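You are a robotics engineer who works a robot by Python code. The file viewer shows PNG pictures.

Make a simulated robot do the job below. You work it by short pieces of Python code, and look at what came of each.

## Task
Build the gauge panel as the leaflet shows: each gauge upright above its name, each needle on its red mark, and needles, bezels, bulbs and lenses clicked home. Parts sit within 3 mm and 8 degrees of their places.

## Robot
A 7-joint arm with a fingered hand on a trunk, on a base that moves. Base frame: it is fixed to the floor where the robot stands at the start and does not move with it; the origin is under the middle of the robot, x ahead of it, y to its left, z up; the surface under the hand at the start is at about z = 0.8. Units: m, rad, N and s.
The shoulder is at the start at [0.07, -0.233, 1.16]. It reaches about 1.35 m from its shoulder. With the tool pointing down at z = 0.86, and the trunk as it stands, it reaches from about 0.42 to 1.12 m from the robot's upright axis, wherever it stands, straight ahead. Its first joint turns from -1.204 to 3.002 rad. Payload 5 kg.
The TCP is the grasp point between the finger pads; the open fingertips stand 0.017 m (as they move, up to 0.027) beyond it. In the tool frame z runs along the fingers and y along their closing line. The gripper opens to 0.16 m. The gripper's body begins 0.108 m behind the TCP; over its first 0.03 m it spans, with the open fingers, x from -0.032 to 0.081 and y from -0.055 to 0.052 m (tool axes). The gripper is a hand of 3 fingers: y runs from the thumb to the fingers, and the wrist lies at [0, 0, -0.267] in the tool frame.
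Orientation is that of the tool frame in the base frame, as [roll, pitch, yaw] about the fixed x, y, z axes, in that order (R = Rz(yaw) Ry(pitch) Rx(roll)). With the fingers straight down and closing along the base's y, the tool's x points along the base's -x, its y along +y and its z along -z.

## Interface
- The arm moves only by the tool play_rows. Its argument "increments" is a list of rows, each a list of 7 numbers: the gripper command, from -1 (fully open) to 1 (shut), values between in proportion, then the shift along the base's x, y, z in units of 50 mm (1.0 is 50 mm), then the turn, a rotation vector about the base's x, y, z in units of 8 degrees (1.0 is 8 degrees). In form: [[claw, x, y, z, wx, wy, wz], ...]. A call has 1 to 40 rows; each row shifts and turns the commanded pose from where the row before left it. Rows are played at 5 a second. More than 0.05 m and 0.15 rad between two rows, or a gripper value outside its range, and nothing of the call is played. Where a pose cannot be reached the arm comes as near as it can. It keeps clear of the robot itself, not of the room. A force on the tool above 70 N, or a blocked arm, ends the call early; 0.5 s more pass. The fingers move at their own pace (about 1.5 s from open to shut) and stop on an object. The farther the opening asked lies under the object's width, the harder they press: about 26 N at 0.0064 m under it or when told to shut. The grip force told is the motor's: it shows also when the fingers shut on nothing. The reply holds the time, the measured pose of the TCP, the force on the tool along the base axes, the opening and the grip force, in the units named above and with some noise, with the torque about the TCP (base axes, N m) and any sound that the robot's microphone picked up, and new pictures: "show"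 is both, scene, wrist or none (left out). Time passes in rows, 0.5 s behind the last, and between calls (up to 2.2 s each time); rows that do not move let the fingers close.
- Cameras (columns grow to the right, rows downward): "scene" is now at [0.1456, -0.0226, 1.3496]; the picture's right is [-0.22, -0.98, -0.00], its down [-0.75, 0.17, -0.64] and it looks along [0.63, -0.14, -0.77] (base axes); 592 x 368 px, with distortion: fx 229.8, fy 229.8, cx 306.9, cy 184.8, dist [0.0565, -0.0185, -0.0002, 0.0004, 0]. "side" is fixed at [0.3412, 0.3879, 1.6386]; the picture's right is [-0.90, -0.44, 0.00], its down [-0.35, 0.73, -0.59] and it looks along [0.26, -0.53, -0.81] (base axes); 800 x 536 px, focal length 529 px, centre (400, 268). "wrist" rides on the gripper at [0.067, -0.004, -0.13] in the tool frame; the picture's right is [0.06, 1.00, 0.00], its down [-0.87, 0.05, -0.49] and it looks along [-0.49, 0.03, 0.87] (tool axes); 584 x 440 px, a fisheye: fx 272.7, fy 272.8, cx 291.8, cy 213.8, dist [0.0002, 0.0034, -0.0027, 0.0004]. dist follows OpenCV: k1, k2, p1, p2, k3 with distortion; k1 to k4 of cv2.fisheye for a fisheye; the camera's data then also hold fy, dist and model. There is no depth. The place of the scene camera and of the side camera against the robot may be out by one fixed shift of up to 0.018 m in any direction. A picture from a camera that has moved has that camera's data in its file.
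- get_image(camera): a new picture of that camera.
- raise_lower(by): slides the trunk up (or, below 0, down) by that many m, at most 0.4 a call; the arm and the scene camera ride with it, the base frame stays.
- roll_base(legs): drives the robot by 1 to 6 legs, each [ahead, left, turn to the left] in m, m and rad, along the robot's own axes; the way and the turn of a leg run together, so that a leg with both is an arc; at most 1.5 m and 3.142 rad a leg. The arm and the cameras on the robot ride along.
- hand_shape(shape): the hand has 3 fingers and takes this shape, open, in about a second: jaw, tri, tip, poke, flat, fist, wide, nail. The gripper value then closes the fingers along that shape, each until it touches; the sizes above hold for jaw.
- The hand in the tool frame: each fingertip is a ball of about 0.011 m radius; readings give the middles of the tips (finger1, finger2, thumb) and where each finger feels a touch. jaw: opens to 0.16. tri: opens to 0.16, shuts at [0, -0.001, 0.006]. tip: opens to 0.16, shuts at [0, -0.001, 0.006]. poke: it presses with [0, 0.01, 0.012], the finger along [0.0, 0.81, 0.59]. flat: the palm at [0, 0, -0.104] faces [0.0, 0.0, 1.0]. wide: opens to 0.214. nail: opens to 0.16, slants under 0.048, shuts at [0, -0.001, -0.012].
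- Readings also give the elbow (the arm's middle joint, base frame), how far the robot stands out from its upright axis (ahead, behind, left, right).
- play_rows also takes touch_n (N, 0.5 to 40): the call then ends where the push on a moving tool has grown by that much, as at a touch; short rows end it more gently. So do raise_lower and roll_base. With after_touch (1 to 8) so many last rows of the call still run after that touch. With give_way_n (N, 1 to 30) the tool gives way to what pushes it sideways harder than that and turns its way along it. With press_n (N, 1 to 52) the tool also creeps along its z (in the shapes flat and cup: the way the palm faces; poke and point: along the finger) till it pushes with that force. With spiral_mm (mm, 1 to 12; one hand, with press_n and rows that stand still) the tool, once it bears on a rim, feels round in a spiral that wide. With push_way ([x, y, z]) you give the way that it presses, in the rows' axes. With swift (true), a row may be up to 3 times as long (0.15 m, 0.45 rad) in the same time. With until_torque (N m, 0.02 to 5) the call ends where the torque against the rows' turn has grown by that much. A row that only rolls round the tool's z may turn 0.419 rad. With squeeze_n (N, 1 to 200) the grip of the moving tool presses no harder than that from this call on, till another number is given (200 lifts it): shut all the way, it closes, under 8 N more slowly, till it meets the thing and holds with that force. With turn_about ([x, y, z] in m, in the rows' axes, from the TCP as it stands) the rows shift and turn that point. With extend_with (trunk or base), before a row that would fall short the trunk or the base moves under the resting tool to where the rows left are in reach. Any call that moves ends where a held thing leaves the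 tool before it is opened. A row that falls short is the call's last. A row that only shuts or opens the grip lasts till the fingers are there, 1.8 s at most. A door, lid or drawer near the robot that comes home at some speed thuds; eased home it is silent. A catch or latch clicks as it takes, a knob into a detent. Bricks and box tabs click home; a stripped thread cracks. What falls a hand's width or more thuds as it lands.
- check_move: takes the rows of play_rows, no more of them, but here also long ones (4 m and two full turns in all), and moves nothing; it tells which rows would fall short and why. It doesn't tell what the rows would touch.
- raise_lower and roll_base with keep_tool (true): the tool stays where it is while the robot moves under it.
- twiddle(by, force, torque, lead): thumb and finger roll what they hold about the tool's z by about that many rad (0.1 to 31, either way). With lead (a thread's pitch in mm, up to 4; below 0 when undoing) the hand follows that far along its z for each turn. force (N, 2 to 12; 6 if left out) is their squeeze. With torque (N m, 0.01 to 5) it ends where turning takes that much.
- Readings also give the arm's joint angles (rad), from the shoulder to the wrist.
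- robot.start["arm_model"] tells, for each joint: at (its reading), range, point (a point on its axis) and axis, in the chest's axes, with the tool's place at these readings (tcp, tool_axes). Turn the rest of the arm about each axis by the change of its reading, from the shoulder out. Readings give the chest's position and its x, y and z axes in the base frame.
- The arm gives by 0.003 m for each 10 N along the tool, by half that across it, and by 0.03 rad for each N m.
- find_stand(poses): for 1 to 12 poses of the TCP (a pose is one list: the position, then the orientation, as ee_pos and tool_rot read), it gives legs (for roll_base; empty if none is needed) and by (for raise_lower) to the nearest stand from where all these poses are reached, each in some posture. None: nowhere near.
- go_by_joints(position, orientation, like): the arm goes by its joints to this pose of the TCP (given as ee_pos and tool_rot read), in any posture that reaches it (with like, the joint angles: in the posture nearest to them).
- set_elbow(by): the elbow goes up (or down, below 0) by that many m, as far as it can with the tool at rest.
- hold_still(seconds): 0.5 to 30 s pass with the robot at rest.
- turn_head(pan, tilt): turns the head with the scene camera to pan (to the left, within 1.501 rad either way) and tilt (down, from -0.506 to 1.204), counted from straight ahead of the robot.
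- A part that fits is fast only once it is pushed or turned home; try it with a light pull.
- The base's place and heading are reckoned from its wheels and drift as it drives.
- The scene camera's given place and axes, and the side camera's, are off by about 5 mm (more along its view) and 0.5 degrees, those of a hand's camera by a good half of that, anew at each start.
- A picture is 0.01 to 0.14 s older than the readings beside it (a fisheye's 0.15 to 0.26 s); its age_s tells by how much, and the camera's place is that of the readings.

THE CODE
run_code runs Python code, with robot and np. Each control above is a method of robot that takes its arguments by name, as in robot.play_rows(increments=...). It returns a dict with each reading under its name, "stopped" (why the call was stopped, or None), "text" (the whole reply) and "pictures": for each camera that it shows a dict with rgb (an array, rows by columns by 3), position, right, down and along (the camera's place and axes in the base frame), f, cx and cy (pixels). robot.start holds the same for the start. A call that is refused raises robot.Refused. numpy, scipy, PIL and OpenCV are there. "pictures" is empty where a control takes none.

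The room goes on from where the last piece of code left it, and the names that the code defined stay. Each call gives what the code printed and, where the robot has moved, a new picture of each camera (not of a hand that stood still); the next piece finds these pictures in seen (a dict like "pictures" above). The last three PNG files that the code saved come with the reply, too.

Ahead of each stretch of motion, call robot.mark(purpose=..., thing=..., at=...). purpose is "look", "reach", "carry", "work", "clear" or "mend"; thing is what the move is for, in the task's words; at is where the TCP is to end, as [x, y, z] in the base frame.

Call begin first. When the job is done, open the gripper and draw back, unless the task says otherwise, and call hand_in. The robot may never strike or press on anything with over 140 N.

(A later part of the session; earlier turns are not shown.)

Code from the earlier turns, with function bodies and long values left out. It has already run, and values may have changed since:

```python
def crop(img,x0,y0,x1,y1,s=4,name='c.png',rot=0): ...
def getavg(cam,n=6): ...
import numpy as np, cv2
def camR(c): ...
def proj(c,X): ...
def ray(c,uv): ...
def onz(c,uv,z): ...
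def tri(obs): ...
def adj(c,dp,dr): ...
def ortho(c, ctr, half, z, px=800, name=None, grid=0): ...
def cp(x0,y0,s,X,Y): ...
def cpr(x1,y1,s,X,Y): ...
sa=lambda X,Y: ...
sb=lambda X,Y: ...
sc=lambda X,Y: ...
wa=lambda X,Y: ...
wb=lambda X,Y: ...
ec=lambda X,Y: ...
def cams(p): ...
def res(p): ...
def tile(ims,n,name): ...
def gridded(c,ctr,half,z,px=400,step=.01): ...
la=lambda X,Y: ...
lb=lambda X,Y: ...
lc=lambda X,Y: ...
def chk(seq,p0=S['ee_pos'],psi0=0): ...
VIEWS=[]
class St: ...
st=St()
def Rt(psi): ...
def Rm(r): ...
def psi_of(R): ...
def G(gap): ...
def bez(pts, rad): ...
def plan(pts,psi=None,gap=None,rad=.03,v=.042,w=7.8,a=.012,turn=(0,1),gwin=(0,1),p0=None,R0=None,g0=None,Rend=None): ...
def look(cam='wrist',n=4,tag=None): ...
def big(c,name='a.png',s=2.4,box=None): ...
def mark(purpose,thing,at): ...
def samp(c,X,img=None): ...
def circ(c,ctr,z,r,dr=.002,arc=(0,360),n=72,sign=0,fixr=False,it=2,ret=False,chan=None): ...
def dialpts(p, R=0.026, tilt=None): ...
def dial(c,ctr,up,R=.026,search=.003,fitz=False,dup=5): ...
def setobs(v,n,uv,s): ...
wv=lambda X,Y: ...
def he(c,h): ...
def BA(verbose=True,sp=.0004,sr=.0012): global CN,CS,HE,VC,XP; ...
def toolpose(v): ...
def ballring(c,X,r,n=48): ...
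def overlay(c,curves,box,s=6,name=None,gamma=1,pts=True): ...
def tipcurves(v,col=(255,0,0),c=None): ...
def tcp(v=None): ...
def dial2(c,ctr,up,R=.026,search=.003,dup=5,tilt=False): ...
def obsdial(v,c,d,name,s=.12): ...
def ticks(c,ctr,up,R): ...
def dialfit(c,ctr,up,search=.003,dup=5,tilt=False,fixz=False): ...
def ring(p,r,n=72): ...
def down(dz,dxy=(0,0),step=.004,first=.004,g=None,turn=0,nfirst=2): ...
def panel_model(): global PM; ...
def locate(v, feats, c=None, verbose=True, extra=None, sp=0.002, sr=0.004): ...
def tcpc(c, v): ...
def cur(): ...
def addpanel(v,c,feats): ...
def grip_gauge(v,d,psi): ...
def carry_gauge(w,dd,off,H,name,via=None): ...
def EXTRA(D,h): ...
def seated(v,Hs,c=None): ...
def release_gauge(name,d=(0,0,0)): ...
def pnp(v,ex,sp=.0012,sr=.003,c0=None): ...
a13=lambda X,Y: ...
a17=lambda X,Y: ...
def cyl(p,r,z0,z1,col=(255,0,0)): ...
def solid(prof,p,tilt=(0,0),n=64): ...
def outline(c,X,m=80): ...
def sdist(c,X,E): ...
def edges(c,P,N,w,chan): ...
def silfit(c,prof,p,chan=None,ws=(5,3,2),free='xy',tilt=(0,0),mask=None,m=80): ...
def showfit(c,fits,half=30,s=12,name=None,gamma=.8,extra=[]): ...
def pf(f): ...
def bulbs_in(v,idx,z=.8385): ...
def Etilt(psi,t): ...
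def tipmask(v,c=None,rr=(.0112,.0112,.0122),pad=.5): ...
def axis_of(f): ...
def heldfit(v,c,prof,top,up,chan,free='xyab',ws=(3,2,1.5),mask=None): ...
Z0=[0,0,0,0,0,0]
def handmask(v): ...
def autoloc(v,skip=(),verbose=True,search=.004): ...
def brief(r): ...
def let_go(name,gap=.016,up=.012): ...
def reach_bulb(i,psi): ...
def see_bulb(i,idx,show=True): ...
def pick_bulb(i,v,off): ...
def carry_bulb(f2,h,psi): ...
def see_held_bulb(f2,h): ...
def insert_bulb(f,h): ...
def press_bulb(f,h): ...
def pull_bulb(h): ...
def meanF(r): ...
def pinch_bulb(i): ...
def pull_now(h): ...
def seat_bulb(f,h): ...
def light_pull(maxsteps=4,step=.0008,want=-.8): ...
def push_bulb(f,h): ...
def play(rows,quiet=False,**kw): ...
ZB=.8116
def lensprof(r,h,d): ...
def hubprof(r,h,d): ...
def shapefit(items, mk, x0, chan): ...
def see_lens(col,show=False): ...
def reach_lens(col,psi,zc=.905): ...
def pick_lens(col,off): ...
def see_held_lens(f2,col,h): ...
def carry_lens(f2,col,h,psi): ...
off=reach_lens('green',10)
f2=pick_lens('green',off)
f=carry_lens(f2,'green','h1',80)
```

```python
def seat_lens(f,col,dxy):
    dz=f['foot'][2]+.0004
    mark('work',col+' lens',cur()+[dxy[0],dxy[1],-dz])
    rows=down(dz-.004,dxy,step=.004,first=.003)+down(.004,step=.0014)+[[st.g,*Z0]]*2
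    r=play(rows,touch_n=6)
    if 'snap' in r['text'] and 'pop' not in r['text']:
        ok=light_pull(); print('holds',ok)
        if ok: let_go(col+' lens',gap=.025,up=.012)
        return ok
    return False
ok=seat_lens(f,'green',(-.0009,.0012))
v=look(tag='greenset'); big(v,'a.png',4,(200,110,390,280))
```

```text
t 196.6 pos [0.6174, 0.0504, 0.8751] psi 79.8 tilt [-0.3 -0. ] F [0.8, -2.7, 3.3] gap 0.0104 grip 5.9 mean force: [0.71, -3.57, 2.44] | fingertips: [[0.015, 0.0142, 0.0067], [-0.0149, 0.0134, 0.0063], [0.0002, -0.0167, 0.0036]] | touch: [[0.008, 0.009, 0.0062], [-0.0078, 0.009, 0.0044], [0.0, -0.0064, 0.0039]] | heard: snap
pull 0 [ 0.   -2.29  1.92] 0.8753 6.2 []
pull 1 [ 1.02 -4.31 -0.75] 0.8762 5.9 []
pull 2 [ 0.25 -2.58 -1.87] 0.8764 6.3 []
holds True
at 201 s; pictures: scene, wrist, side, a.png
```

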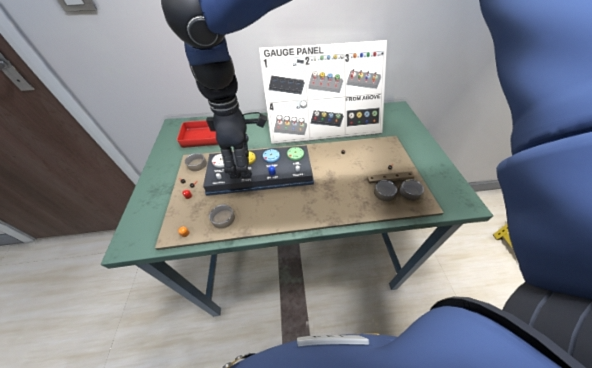

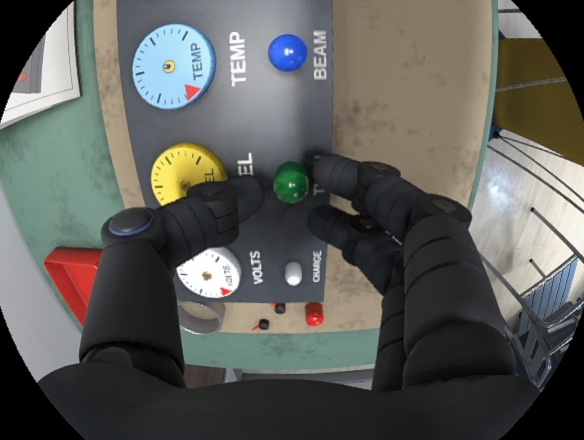

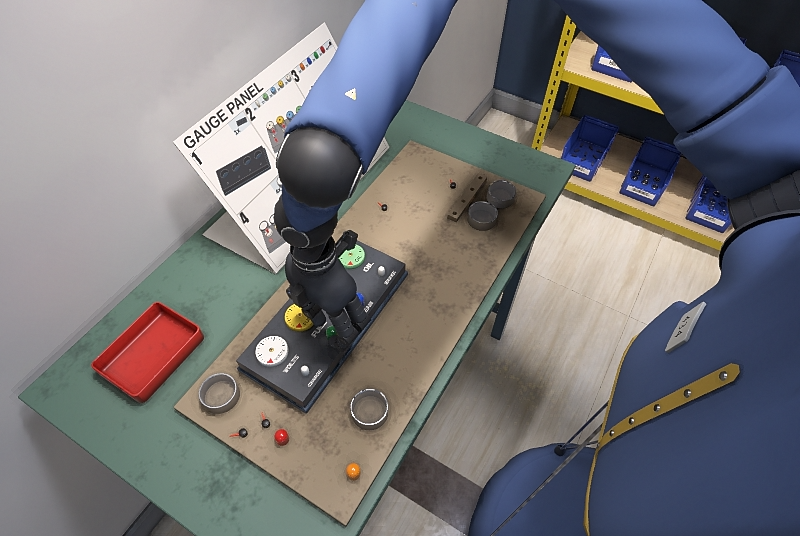

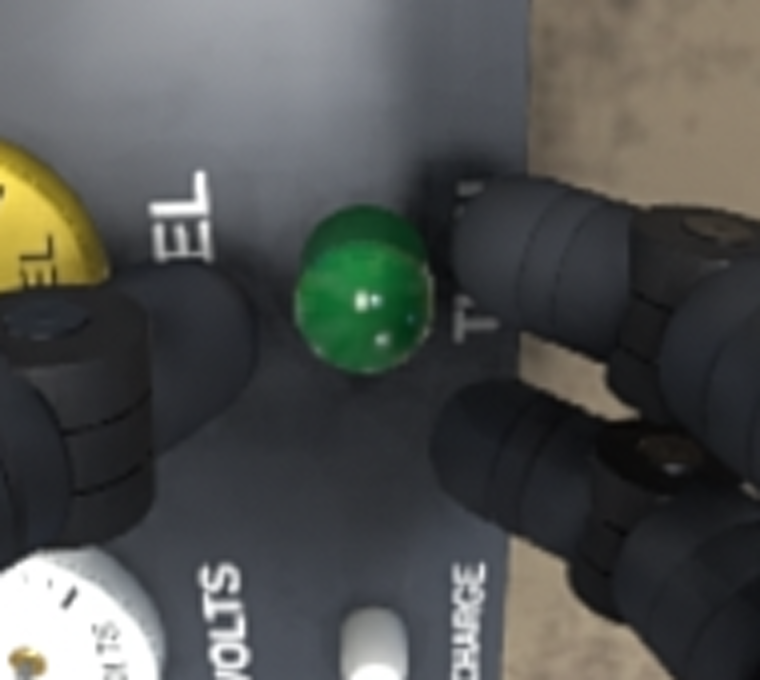

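```python
off=reach_lens('red',118)
see_lens('red',show=True)
```

```text
t 204.0 pos [0.6145, 0.2252, 0.8616] psi 117.8 tilt [-0.   0.2] F [0.0, 0.8, 0.8] gap 0.0259 grip 0.1 
red [ 0.0009 -0.0003 -0.0005] 0.17 79 in tool [0.001  0.0045 0.0493]
red [ 0.0009 -0.0002 -0.0005] 0.18 79 in tool [0.001  0.0044 0.0493]
at 204 s; pictures: scene, wrist, side, a.png
```

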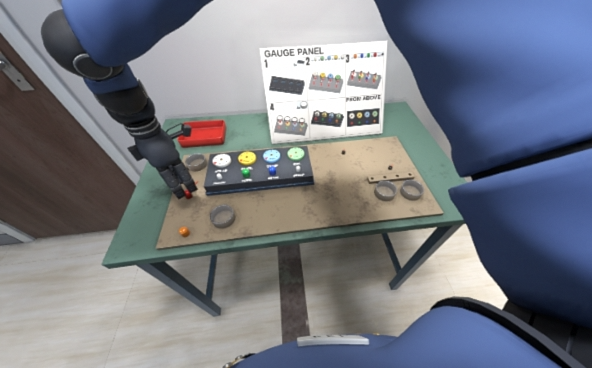

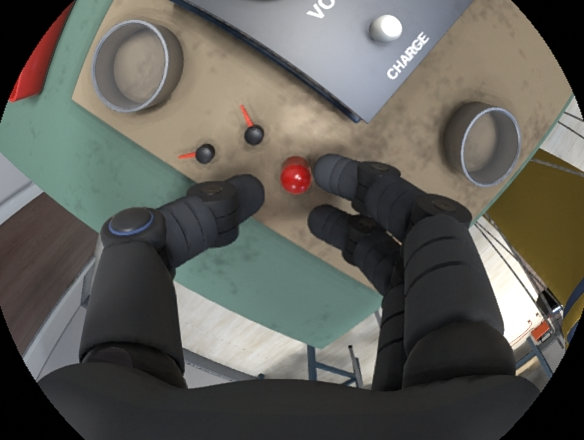

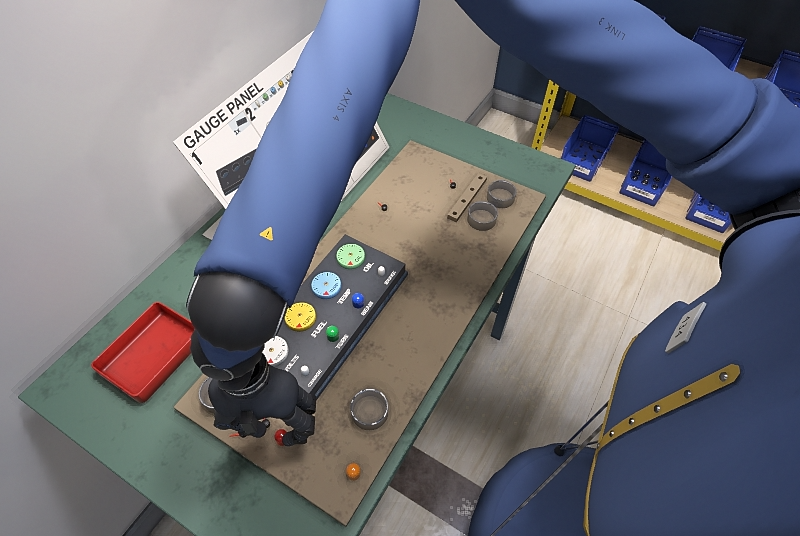

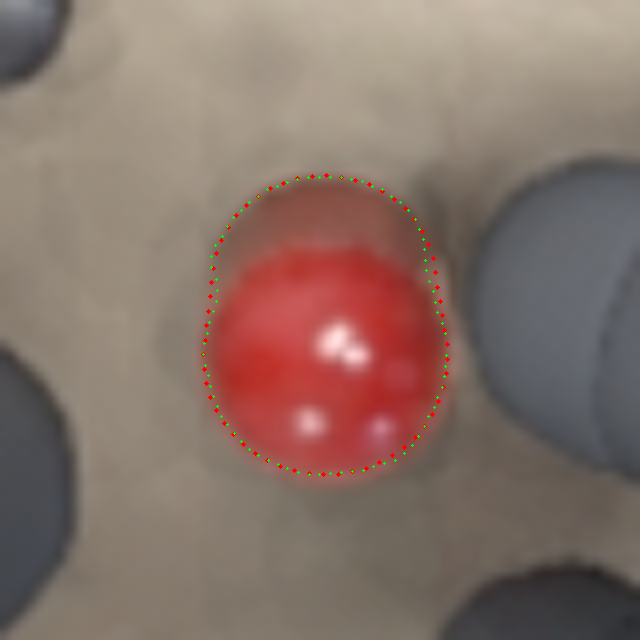

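```python
VRED=VIEWS[-1]
f2=pick_lens('red',off); print(f2 and f2['ok'])
```

```text
t 205.7 pos [0.6129, 0.224, 0.8335] psi 117.8 tilt [-0.   0.2] F [-0.4, 0.0, 0.6] gap 0.0259 grip 0.2 
red [ 0.001  -0.0005 -0.0001] 0.21 80 in tool [-0.0007  0.0035  0.0217]
t 207.7 pos [0.6118, 0.2248, 0.8332] psi 117.8 tilt [-0.   0.2] F [-0.2, -0.4, -1.0] gap 0.0102 grip 4.1 mean force: [-0.29, -0.01, -0.13] | fingertips: [[0.015, 0.0126, 0.0058], [-0.0147, 0.016, 0.0061], [0.0, -0.0154, 0.0049]] | touch: [[0.0075, 0.0091, 0.0048], [-0.0084, 0.0108, 0.0041], [0.0003, -0.0071, 0.0032]]
top in tool [-0.0001  0.0021  0.0217] lean in tool [2.6 1.8] lean in base [-0.4 -3.6] med 0.09 n 38
True
at 208 s; pictures: scene, wrist, side, a.png
```

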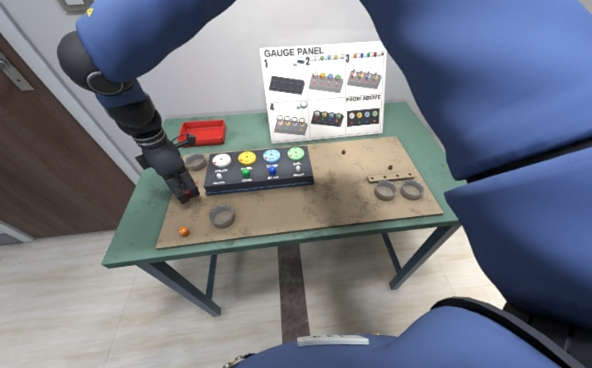

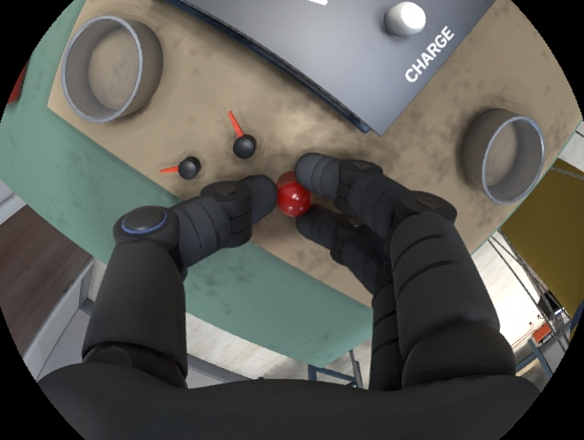

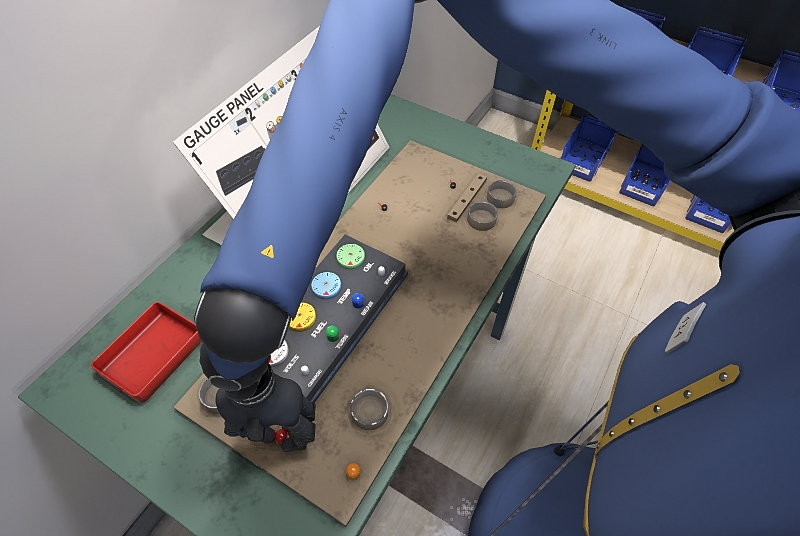

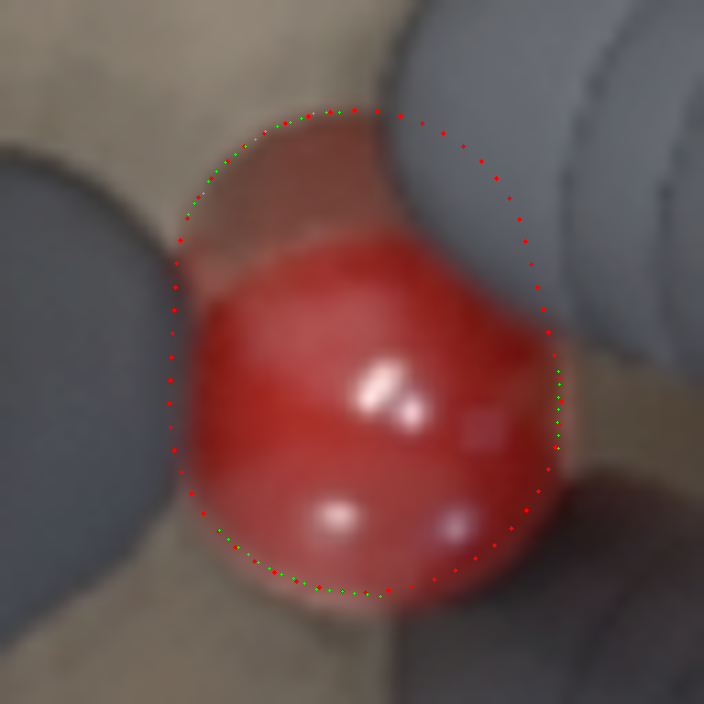

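```python
VRED2=VIEWS[-1]
f=carry_lens(f2,'red','h0',100)
```

```text
t 209.9 pos [0.624, 0.1243, 0.8942] psi 100.2 tilt [-1.2 -0.4] F [0.2, -0.2, 0.9] gap 0.0089 grip 5.8 fingertips: [[0.015, 0.0126, 0.0058], [-0.0153, 0.0151, 0.0064], [0.0, -0.0154, 0.0049]] | touch: [[0.0085, 0.0078, 0.0054], [-0.0081, 0.01, 0.0051], [-0.0001, -0.0065, 0.0045]]
loc ['H1', 'H0'] [] [-0.  -0.6 -0.3 -1.2  0.3  1.6] n 30 med px 0.13 sd mm [0.11 0.15 0.32]
top in tool [-0.0005  0.0017  0.0217] lean in tool [2.2 3.3] lean in base [-1.6 -2.2] med 0.09 n 38
foot-hole [ 0.0004 -0.0005  0.0199] top [-0.0001 -0.0012  0.0379]
at 210 s; pictures: scene, wrist, side, b.png
```

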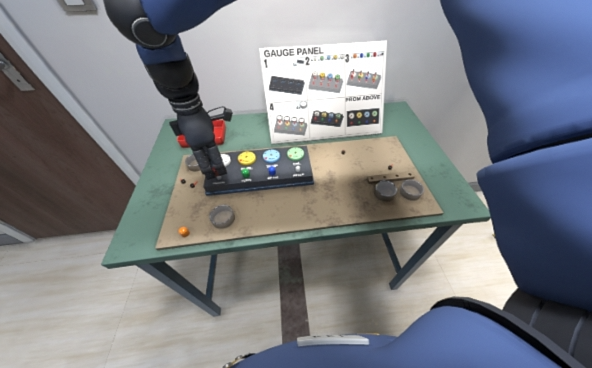

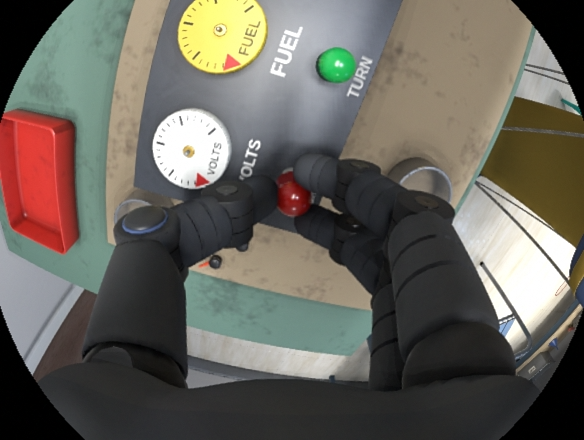

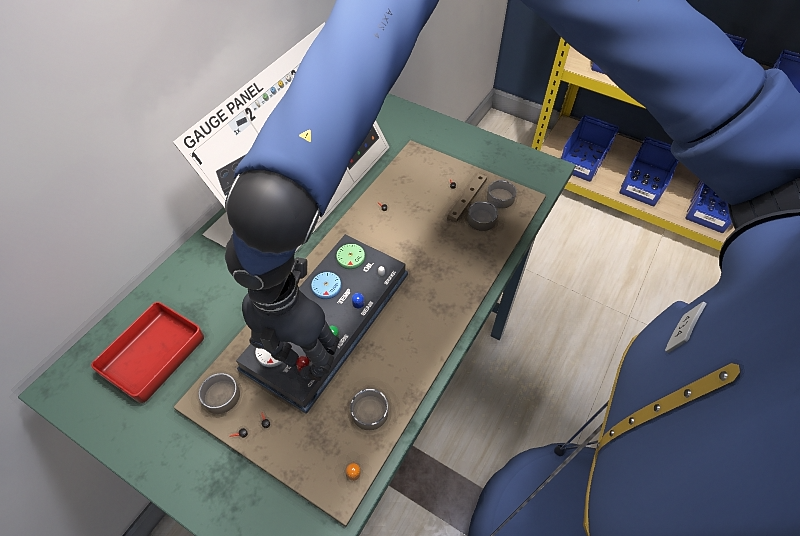

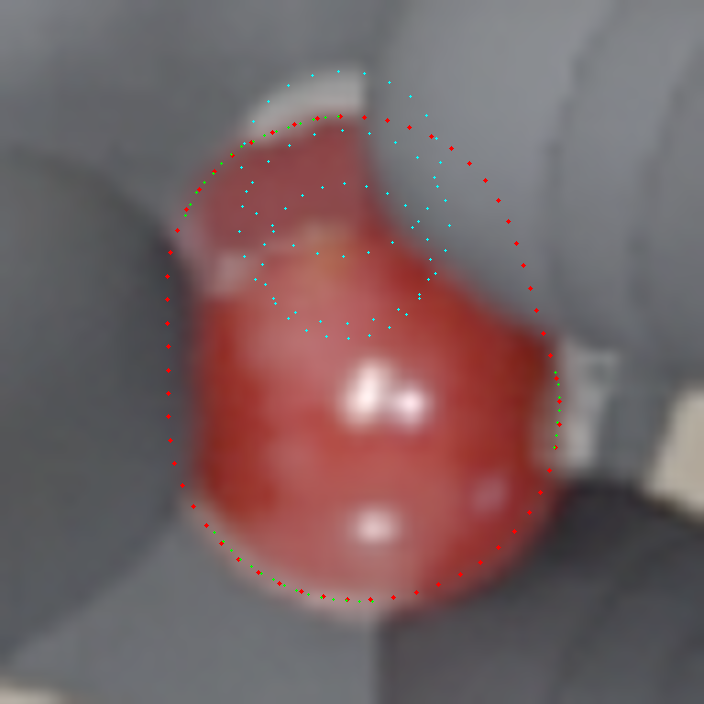

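```python
ok=seat_lens(f,'red',(-.0002,.0003))
v=look(tag='redset'); big(v,'a.png',4,(200,110,390,280))
```

```text
t 212.3 pos [0.6239, 0.1247, 0.8745] psi 100.4 tilt [-1.2 -0.4] F [2.4, 0.5, 1.6] gap 0.009 grip 6.0 mean force: [1.7, 0.2, 1.67] | fingertips: [[0.0138, 0.0129, 0.0058], [-0.0153, 0.0151, 0.0064], [0.0, -0.0154, 0.0049]] | touch: [[0.0079, 0.0081, 0.0057], [-0.0077, 0.0099, 0.0039], [-0.0003, -0.0076, 0.0044]] | heard: snap
pull 0 [ 1.67 -0.03  1.8 ] 0.8746 6.0 []
pull 1 [ 2.36 -0.38 -1.14] 0.8758 5.9 []
holds True
at 216 s; pictures: scene, wrist, side, a.png
```

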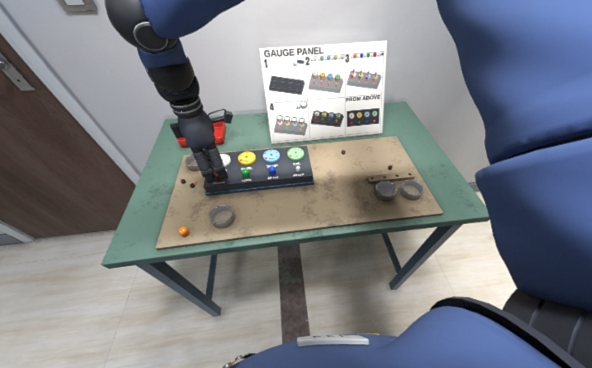

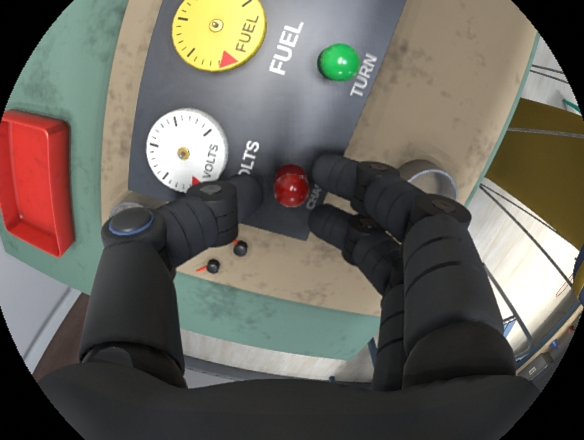

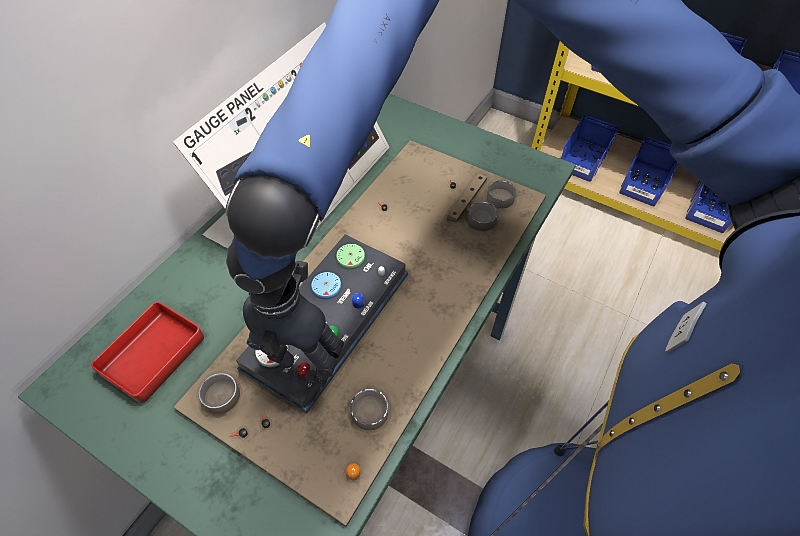

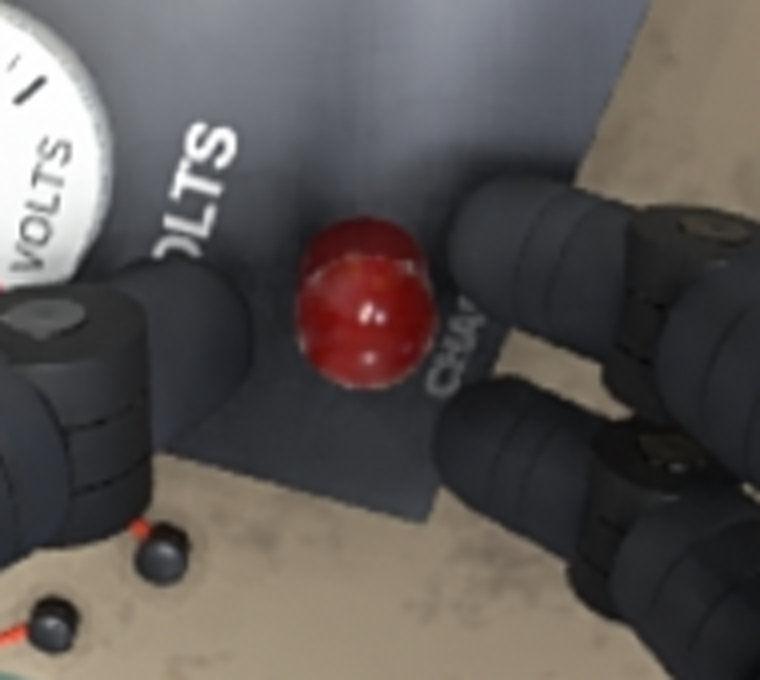

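```python
off=reach_lens('orange',92)
see_lens('orange',show=True)
```

```text
t 218.1 pos [0.4896, 0.2185, 0.8626] psi 92.1 tilt [-0.1 -0. ] F [-0.4, 0.2, -0.1] gap 0.0245 grip 0.1 
orange [ 0.0007 -0.001  -0.0001] 0.22 80 in tool [0.0003 0.0052 0.0508]
orange [ 0.0007 -0.001  -0.0001] 0.24 80 in tool [0.0003 0.0052 0.0508]
at 218 s; pictures: scene, wrist, side, a.png
```

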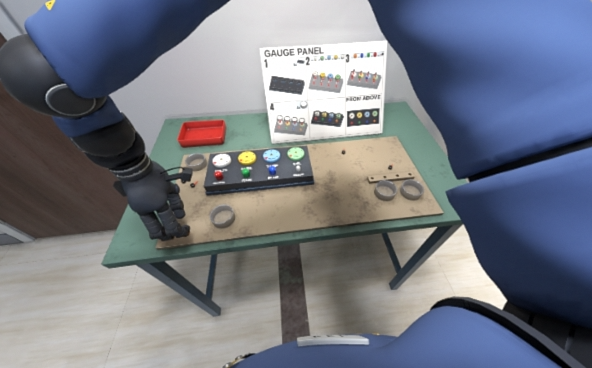

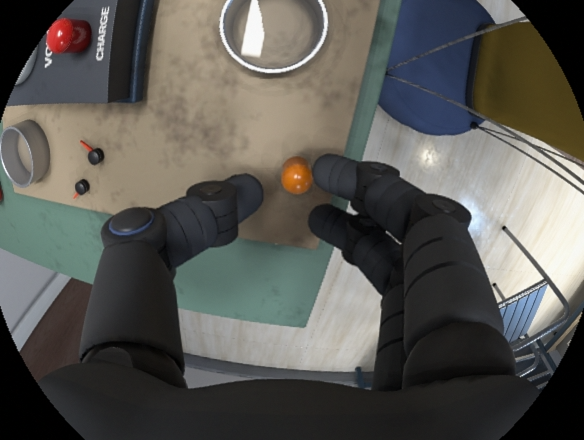

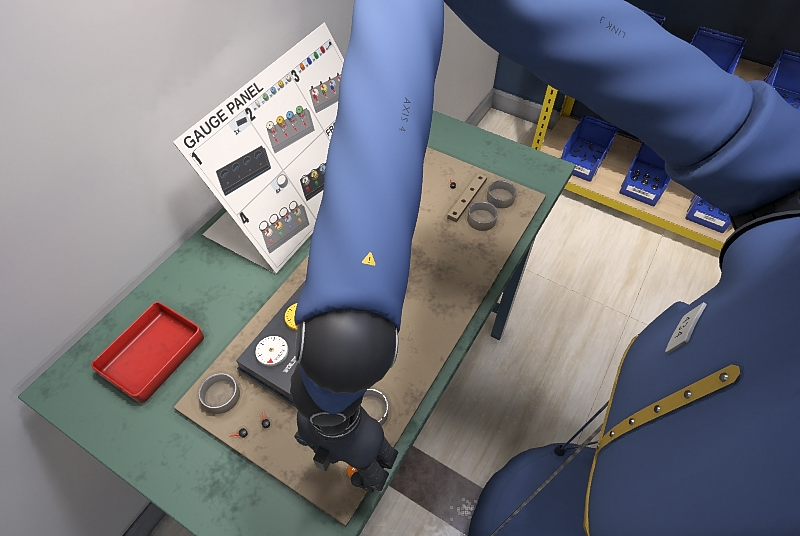

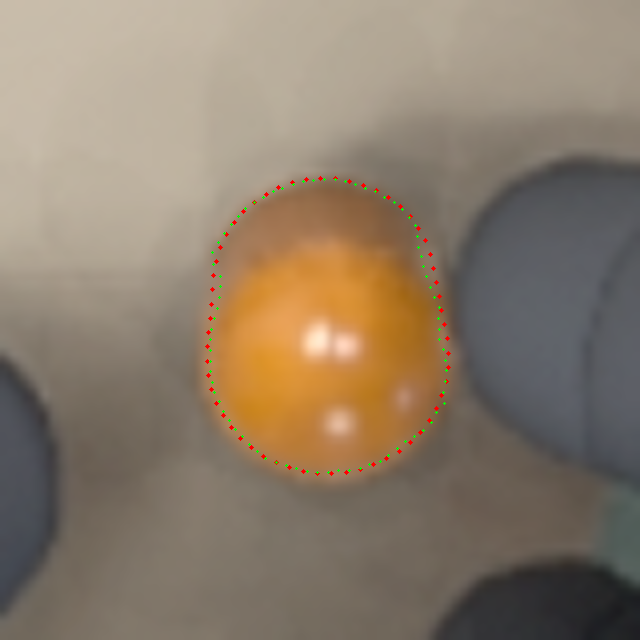

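```python
VOR=VIEWS[-1]
f2=pick_lens('orange',off); print(f2 and f2['ok'])
VOR2=VIEWS[-1]
if f2 and f2['ok']:
    f2['u_t']=f2['u_t']*np.array([.5,.5,1])
    f=carry_lens(f2,'orange','h3',75)
```

```text
t 220.0 pos [0.488, 0.2192, 0.8337] psi 92.1 tilt [-0.1  0.1] F [-0.3, -0.2, -0.4] gap 0.0245 grip 0.0 
orange [ 0.0001 -0.0007 -0.0002] 0.34 78 in tool [0.0001 0.0034 0.0218]
t 221.6 pos [0.488, 0.219, 0.8338] psi 92.1 tilt [-0.1  0.1] F [0.4, 0.4, 0.1] gap 0.0078 grip 5.9 mean force: [-0.16, -0.16, 0.1] | fingertips: [[0.015, 0.0154, 0.0059], [-0.0145, 0.0131, 0.0056], [-0.0001, -0.0158, 0.0048]] | touch: [[0.0072, 0.0091, 0.0061], [-0.0088, 0.008, 0.0064], [0.0006, -0.0068, 0.0043]]
top in tool [0.0006 0.0023 0.0218] lean in tool [ 2.7 -0.1] lean in base [ 0.2 -2.8] med 0.09 n 41
True
t 225.3 pos [0.6035, -0.1014, 0.8939] psi 74.6 tilt [0.2 0.1] F [0.1, -0.7, 0.3] gap 0.0078 grip 6.2 fingertips: [[0.015, 0.0154, 0.0059], [-0.0145, 0.0131, 0.0056], [-0.0001, -0.0158, 0.0048]] | touch: [[0.008, 0.0097, 0.0063], [-0.009, 0.0079, 0.0072], [0.0002, -0.0071, 0.0063]]
loc ['H2', 'H3'] [] [-0.7 -0.5 -0.7 -0.6  0.3  0.4] n 18 med px 0.12 sd mm [0.23 0.17 0.49]
top in tool [0.0006 0.0018 0.0218] lean in tool [0.1 3.6] lean in base [-3.5  0.9] med 0.08 n 42
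foot-hole [-0.0003  0.0003  0.0199] top [-0.0014  0.0005  0.0379]
at 225 s; pictures: scene, wrist, side, a.png, b.png
```

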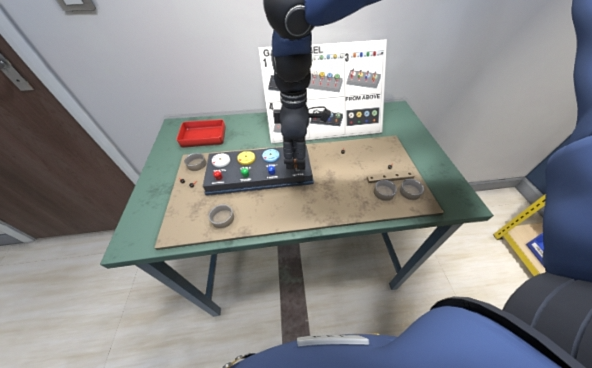

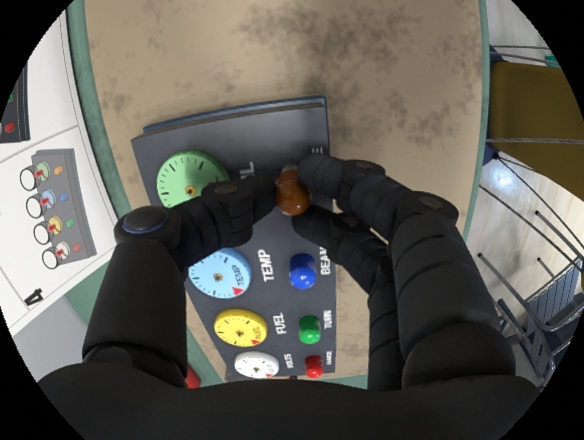

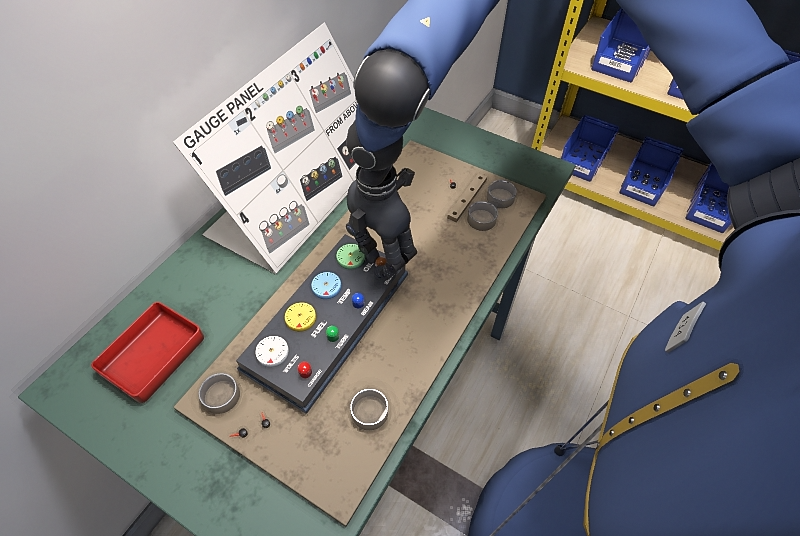

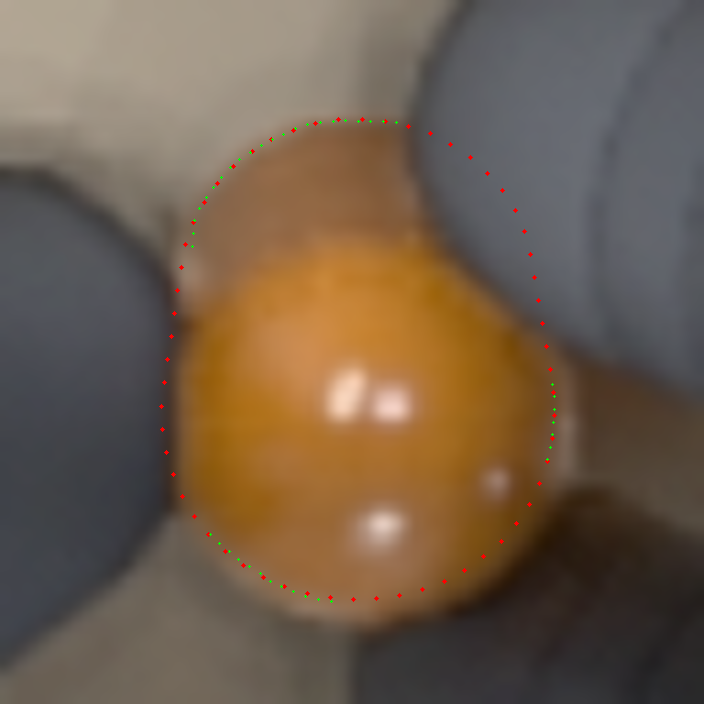

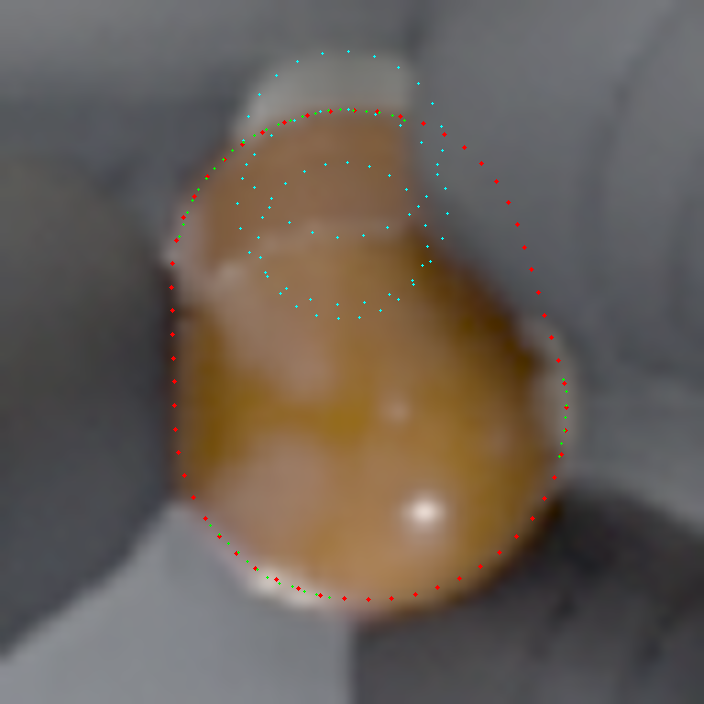

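```python
f['foot'][2]=.0203
ok=seat_lens(f,'orange',(.0004,-.0001))
v=look(tag='orangeset'); big(v,'a.png',4,(200,110,390,280))
```

```text
t 227.8 pos [0.6043, -0.1024, 0.8747] psi 74.6 tilt [ 0.1 -0. ] F [-0.8, -2.7, 2.1] gap 0.0079 grip 6.0 mean force: [0.07, -2.89, 2.68] | fingertips: [[0.015, 0.0154, 0.0059], [-0.015, 0.013, 0.007], [-0.0001, -0.0158, 0.0048]] | touch: [[0.0086, 0.009, 0.0058], [-0.0084, 0.0083, 0.0073], [0.0008, -0.0073, 0.0047]] | heard: snap
pull 0 [-0.3  -2.98  2.63] 0.8747 6.1 []
pull 1 [-0.4  -2.39 -0.07] 0.8757 6.3 []
pull 2 [-0.68 -1.8  -2.16] 0.8759 5.6 []
holds True
at 232 s; pictures: scene, wrist, side, a.png
```

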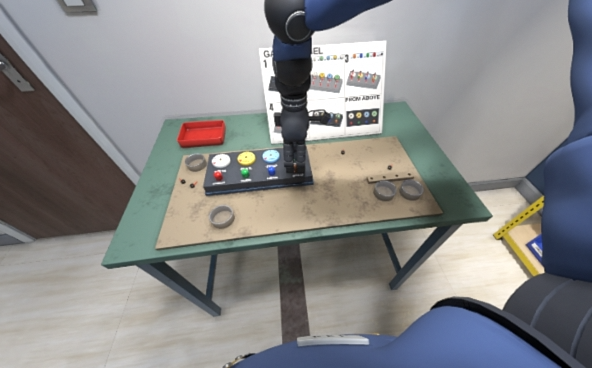

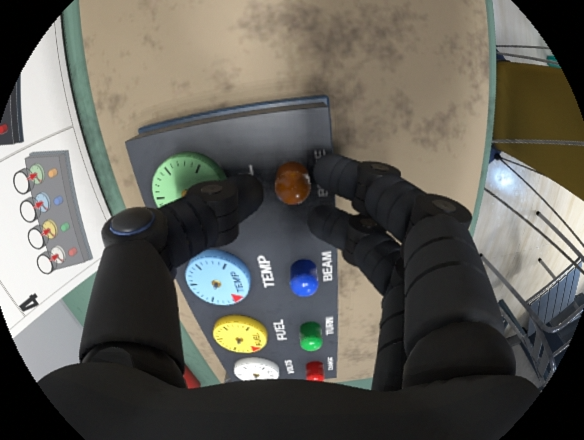

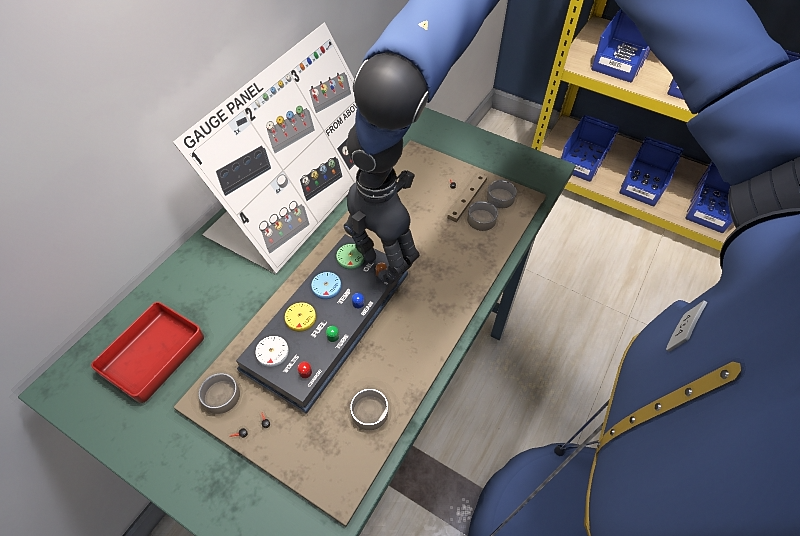

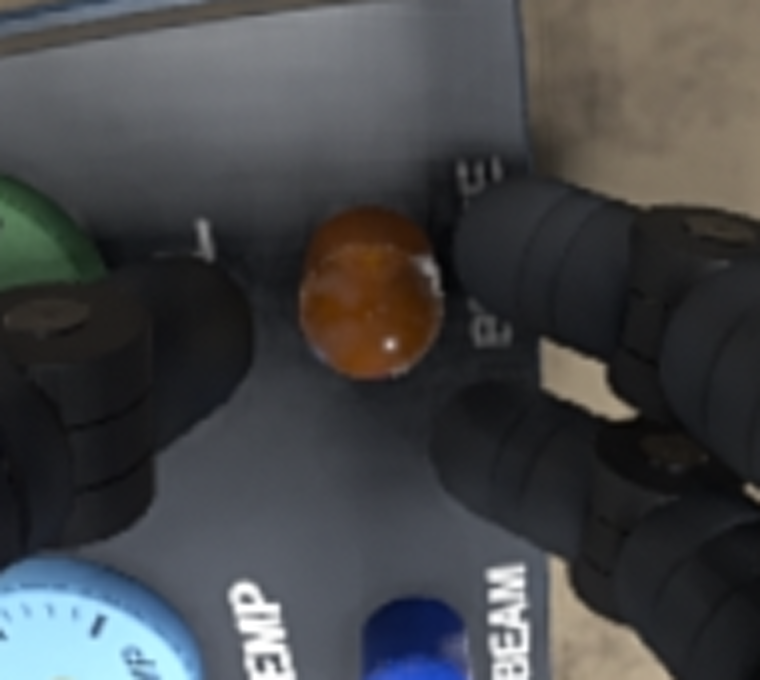

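```python
print([(i,v['tag']) for i,v in enumerate(VIEWS)][-32:])
import inspect
print(hubprof(.0061,.0084,.002))
NP={'n1':np.array([.6864,-.2787,ZB]),'n2':np.array([.582,-.4018,ZB]),'n3':np.array([.671,.2426,ZB]),'n4':np.array([.648,.2143,ZB])}
ims=[]
sel=[(VRED2,'n4'),(VRED2,'n3'),(VOR2,'n4'),(VOR2,'n3')]
gv=[v for v in VIEWS if v['tag']=='green']
sel+=[(gv[-1],'n1'),(gv[0],'n1')]
for v,n in sel:
    c=he(v,HE); u=proj(c,NP[n]+[0,0,.004])[0].round().astype(int); h=34
    ims.append(overlay(c,[],(u[0]-h,u[1]-h,u[0]+h,u[1]+h),7,None,.55))
tile(ims,3,'a.png')
```

```text
[(66, 'bulb3'), (67, 'bulb3'), (68, 'bulb3'), (69, 'heldbulb'), (70, 'overh3'), (71, 'overh3'), (72, 'afterb3'), (73, 'blue'), (74, 'blue'), (75, 'heldlens'), (76, 'overh2'), (77, 'overh2'), (78, 'bluedown'), (79, 'blueset'), (80, 'green'), (81, 'green'), (82, 'green'), (83, 'heldlens'), (84, 'overh1'), (85, 'greenset'), (86, 'red'), (87, 'red'), (88, 'red'), (89, 'heldlens'), (90, 'overh0'), (91, 'redset'), (92, 'orange'), (93, 'orange'), (94, 'orange'), (95, 'heldlens'), (96, 'overh3'), (97, 'orangeset')]
[(0.0061, 0), (0.0061, 0.0063999999999999994), (0.004880000000000001, 0.0078), (0.00183, 0.0084)]
at 232 s; pictures: a.png
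```

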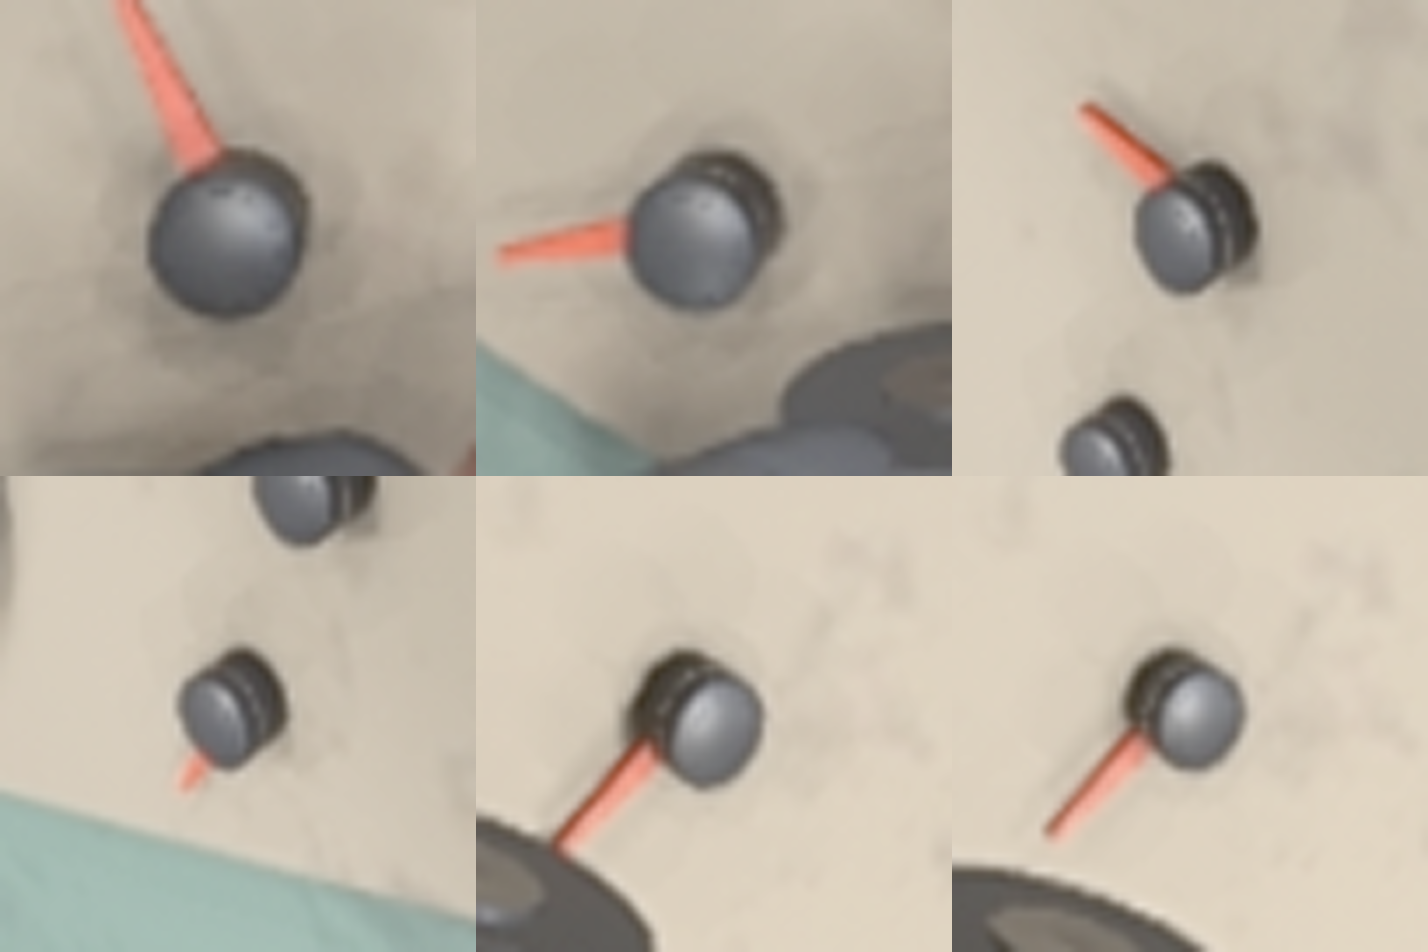

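```python
p0=cur(); tgt=np.array([p0[0]+.004,p0[1]-.012,.917])
mark('clear','orange lens',tgt)
play(plan([[p0[0],p0[1],.905],tgt],rad=.008,p0=p0,Rend=np.zeros(3)),quiet=True)
psi=-14.; tgt=NP['n1']-Rt(psi).apply([-.007,0,0]); tgt[2]=.855
mark('reach','needle',[tgt[0],tgt[1],.818])
r=robot.hand_shape(shape='nail'); st.r=r; st.g=-1.; print(r['fingertips'])
p0=cur(); d=(tgt-p0)[:2]; d=d/np.linalg.norm(d)*.006
rows=plan([[tgt[0]-d[0],tgt[1]-d[1],.912],tgt],psi=psi,gap=.024,rad=.02,p0=p0,turn=(0,.8),gwin=(0,.5))
print(len(rows)); r=play(rows); print(r['fingertips'],r['finger_gap'])
v=look(tag='n1'); big(v,'a.png',4,(190,110,400,290))
s_=look('side',tag='n1side'); u=proj(CS,tgt)[0].astype(int); big(s_,'b.png',7,(u[0]-60,u[1]-70,u[0]+60,u[1]+40))
```

```text
[[0.0153, 0.0889, 0.0074], [-0.0146, 0.0882, 0.0068], [0.0006, -0.0901, 0.0059]]
15
t 238.6 pos [0.6798, -0.2785, 0.8544] psi -13.7 tilt [-0.1  0.6] F [-0.2, -0.6, -0.6] gap 0.0246 grip 0.0 
[[0.0151, 0.0221, -0.0127], [-0.0147, 0.0218, -0.0126], [0.0003, -0.0245, -0.014]] 0.0246
at 239 s; pictures: scene, wrist, side, a.png, b.png
```

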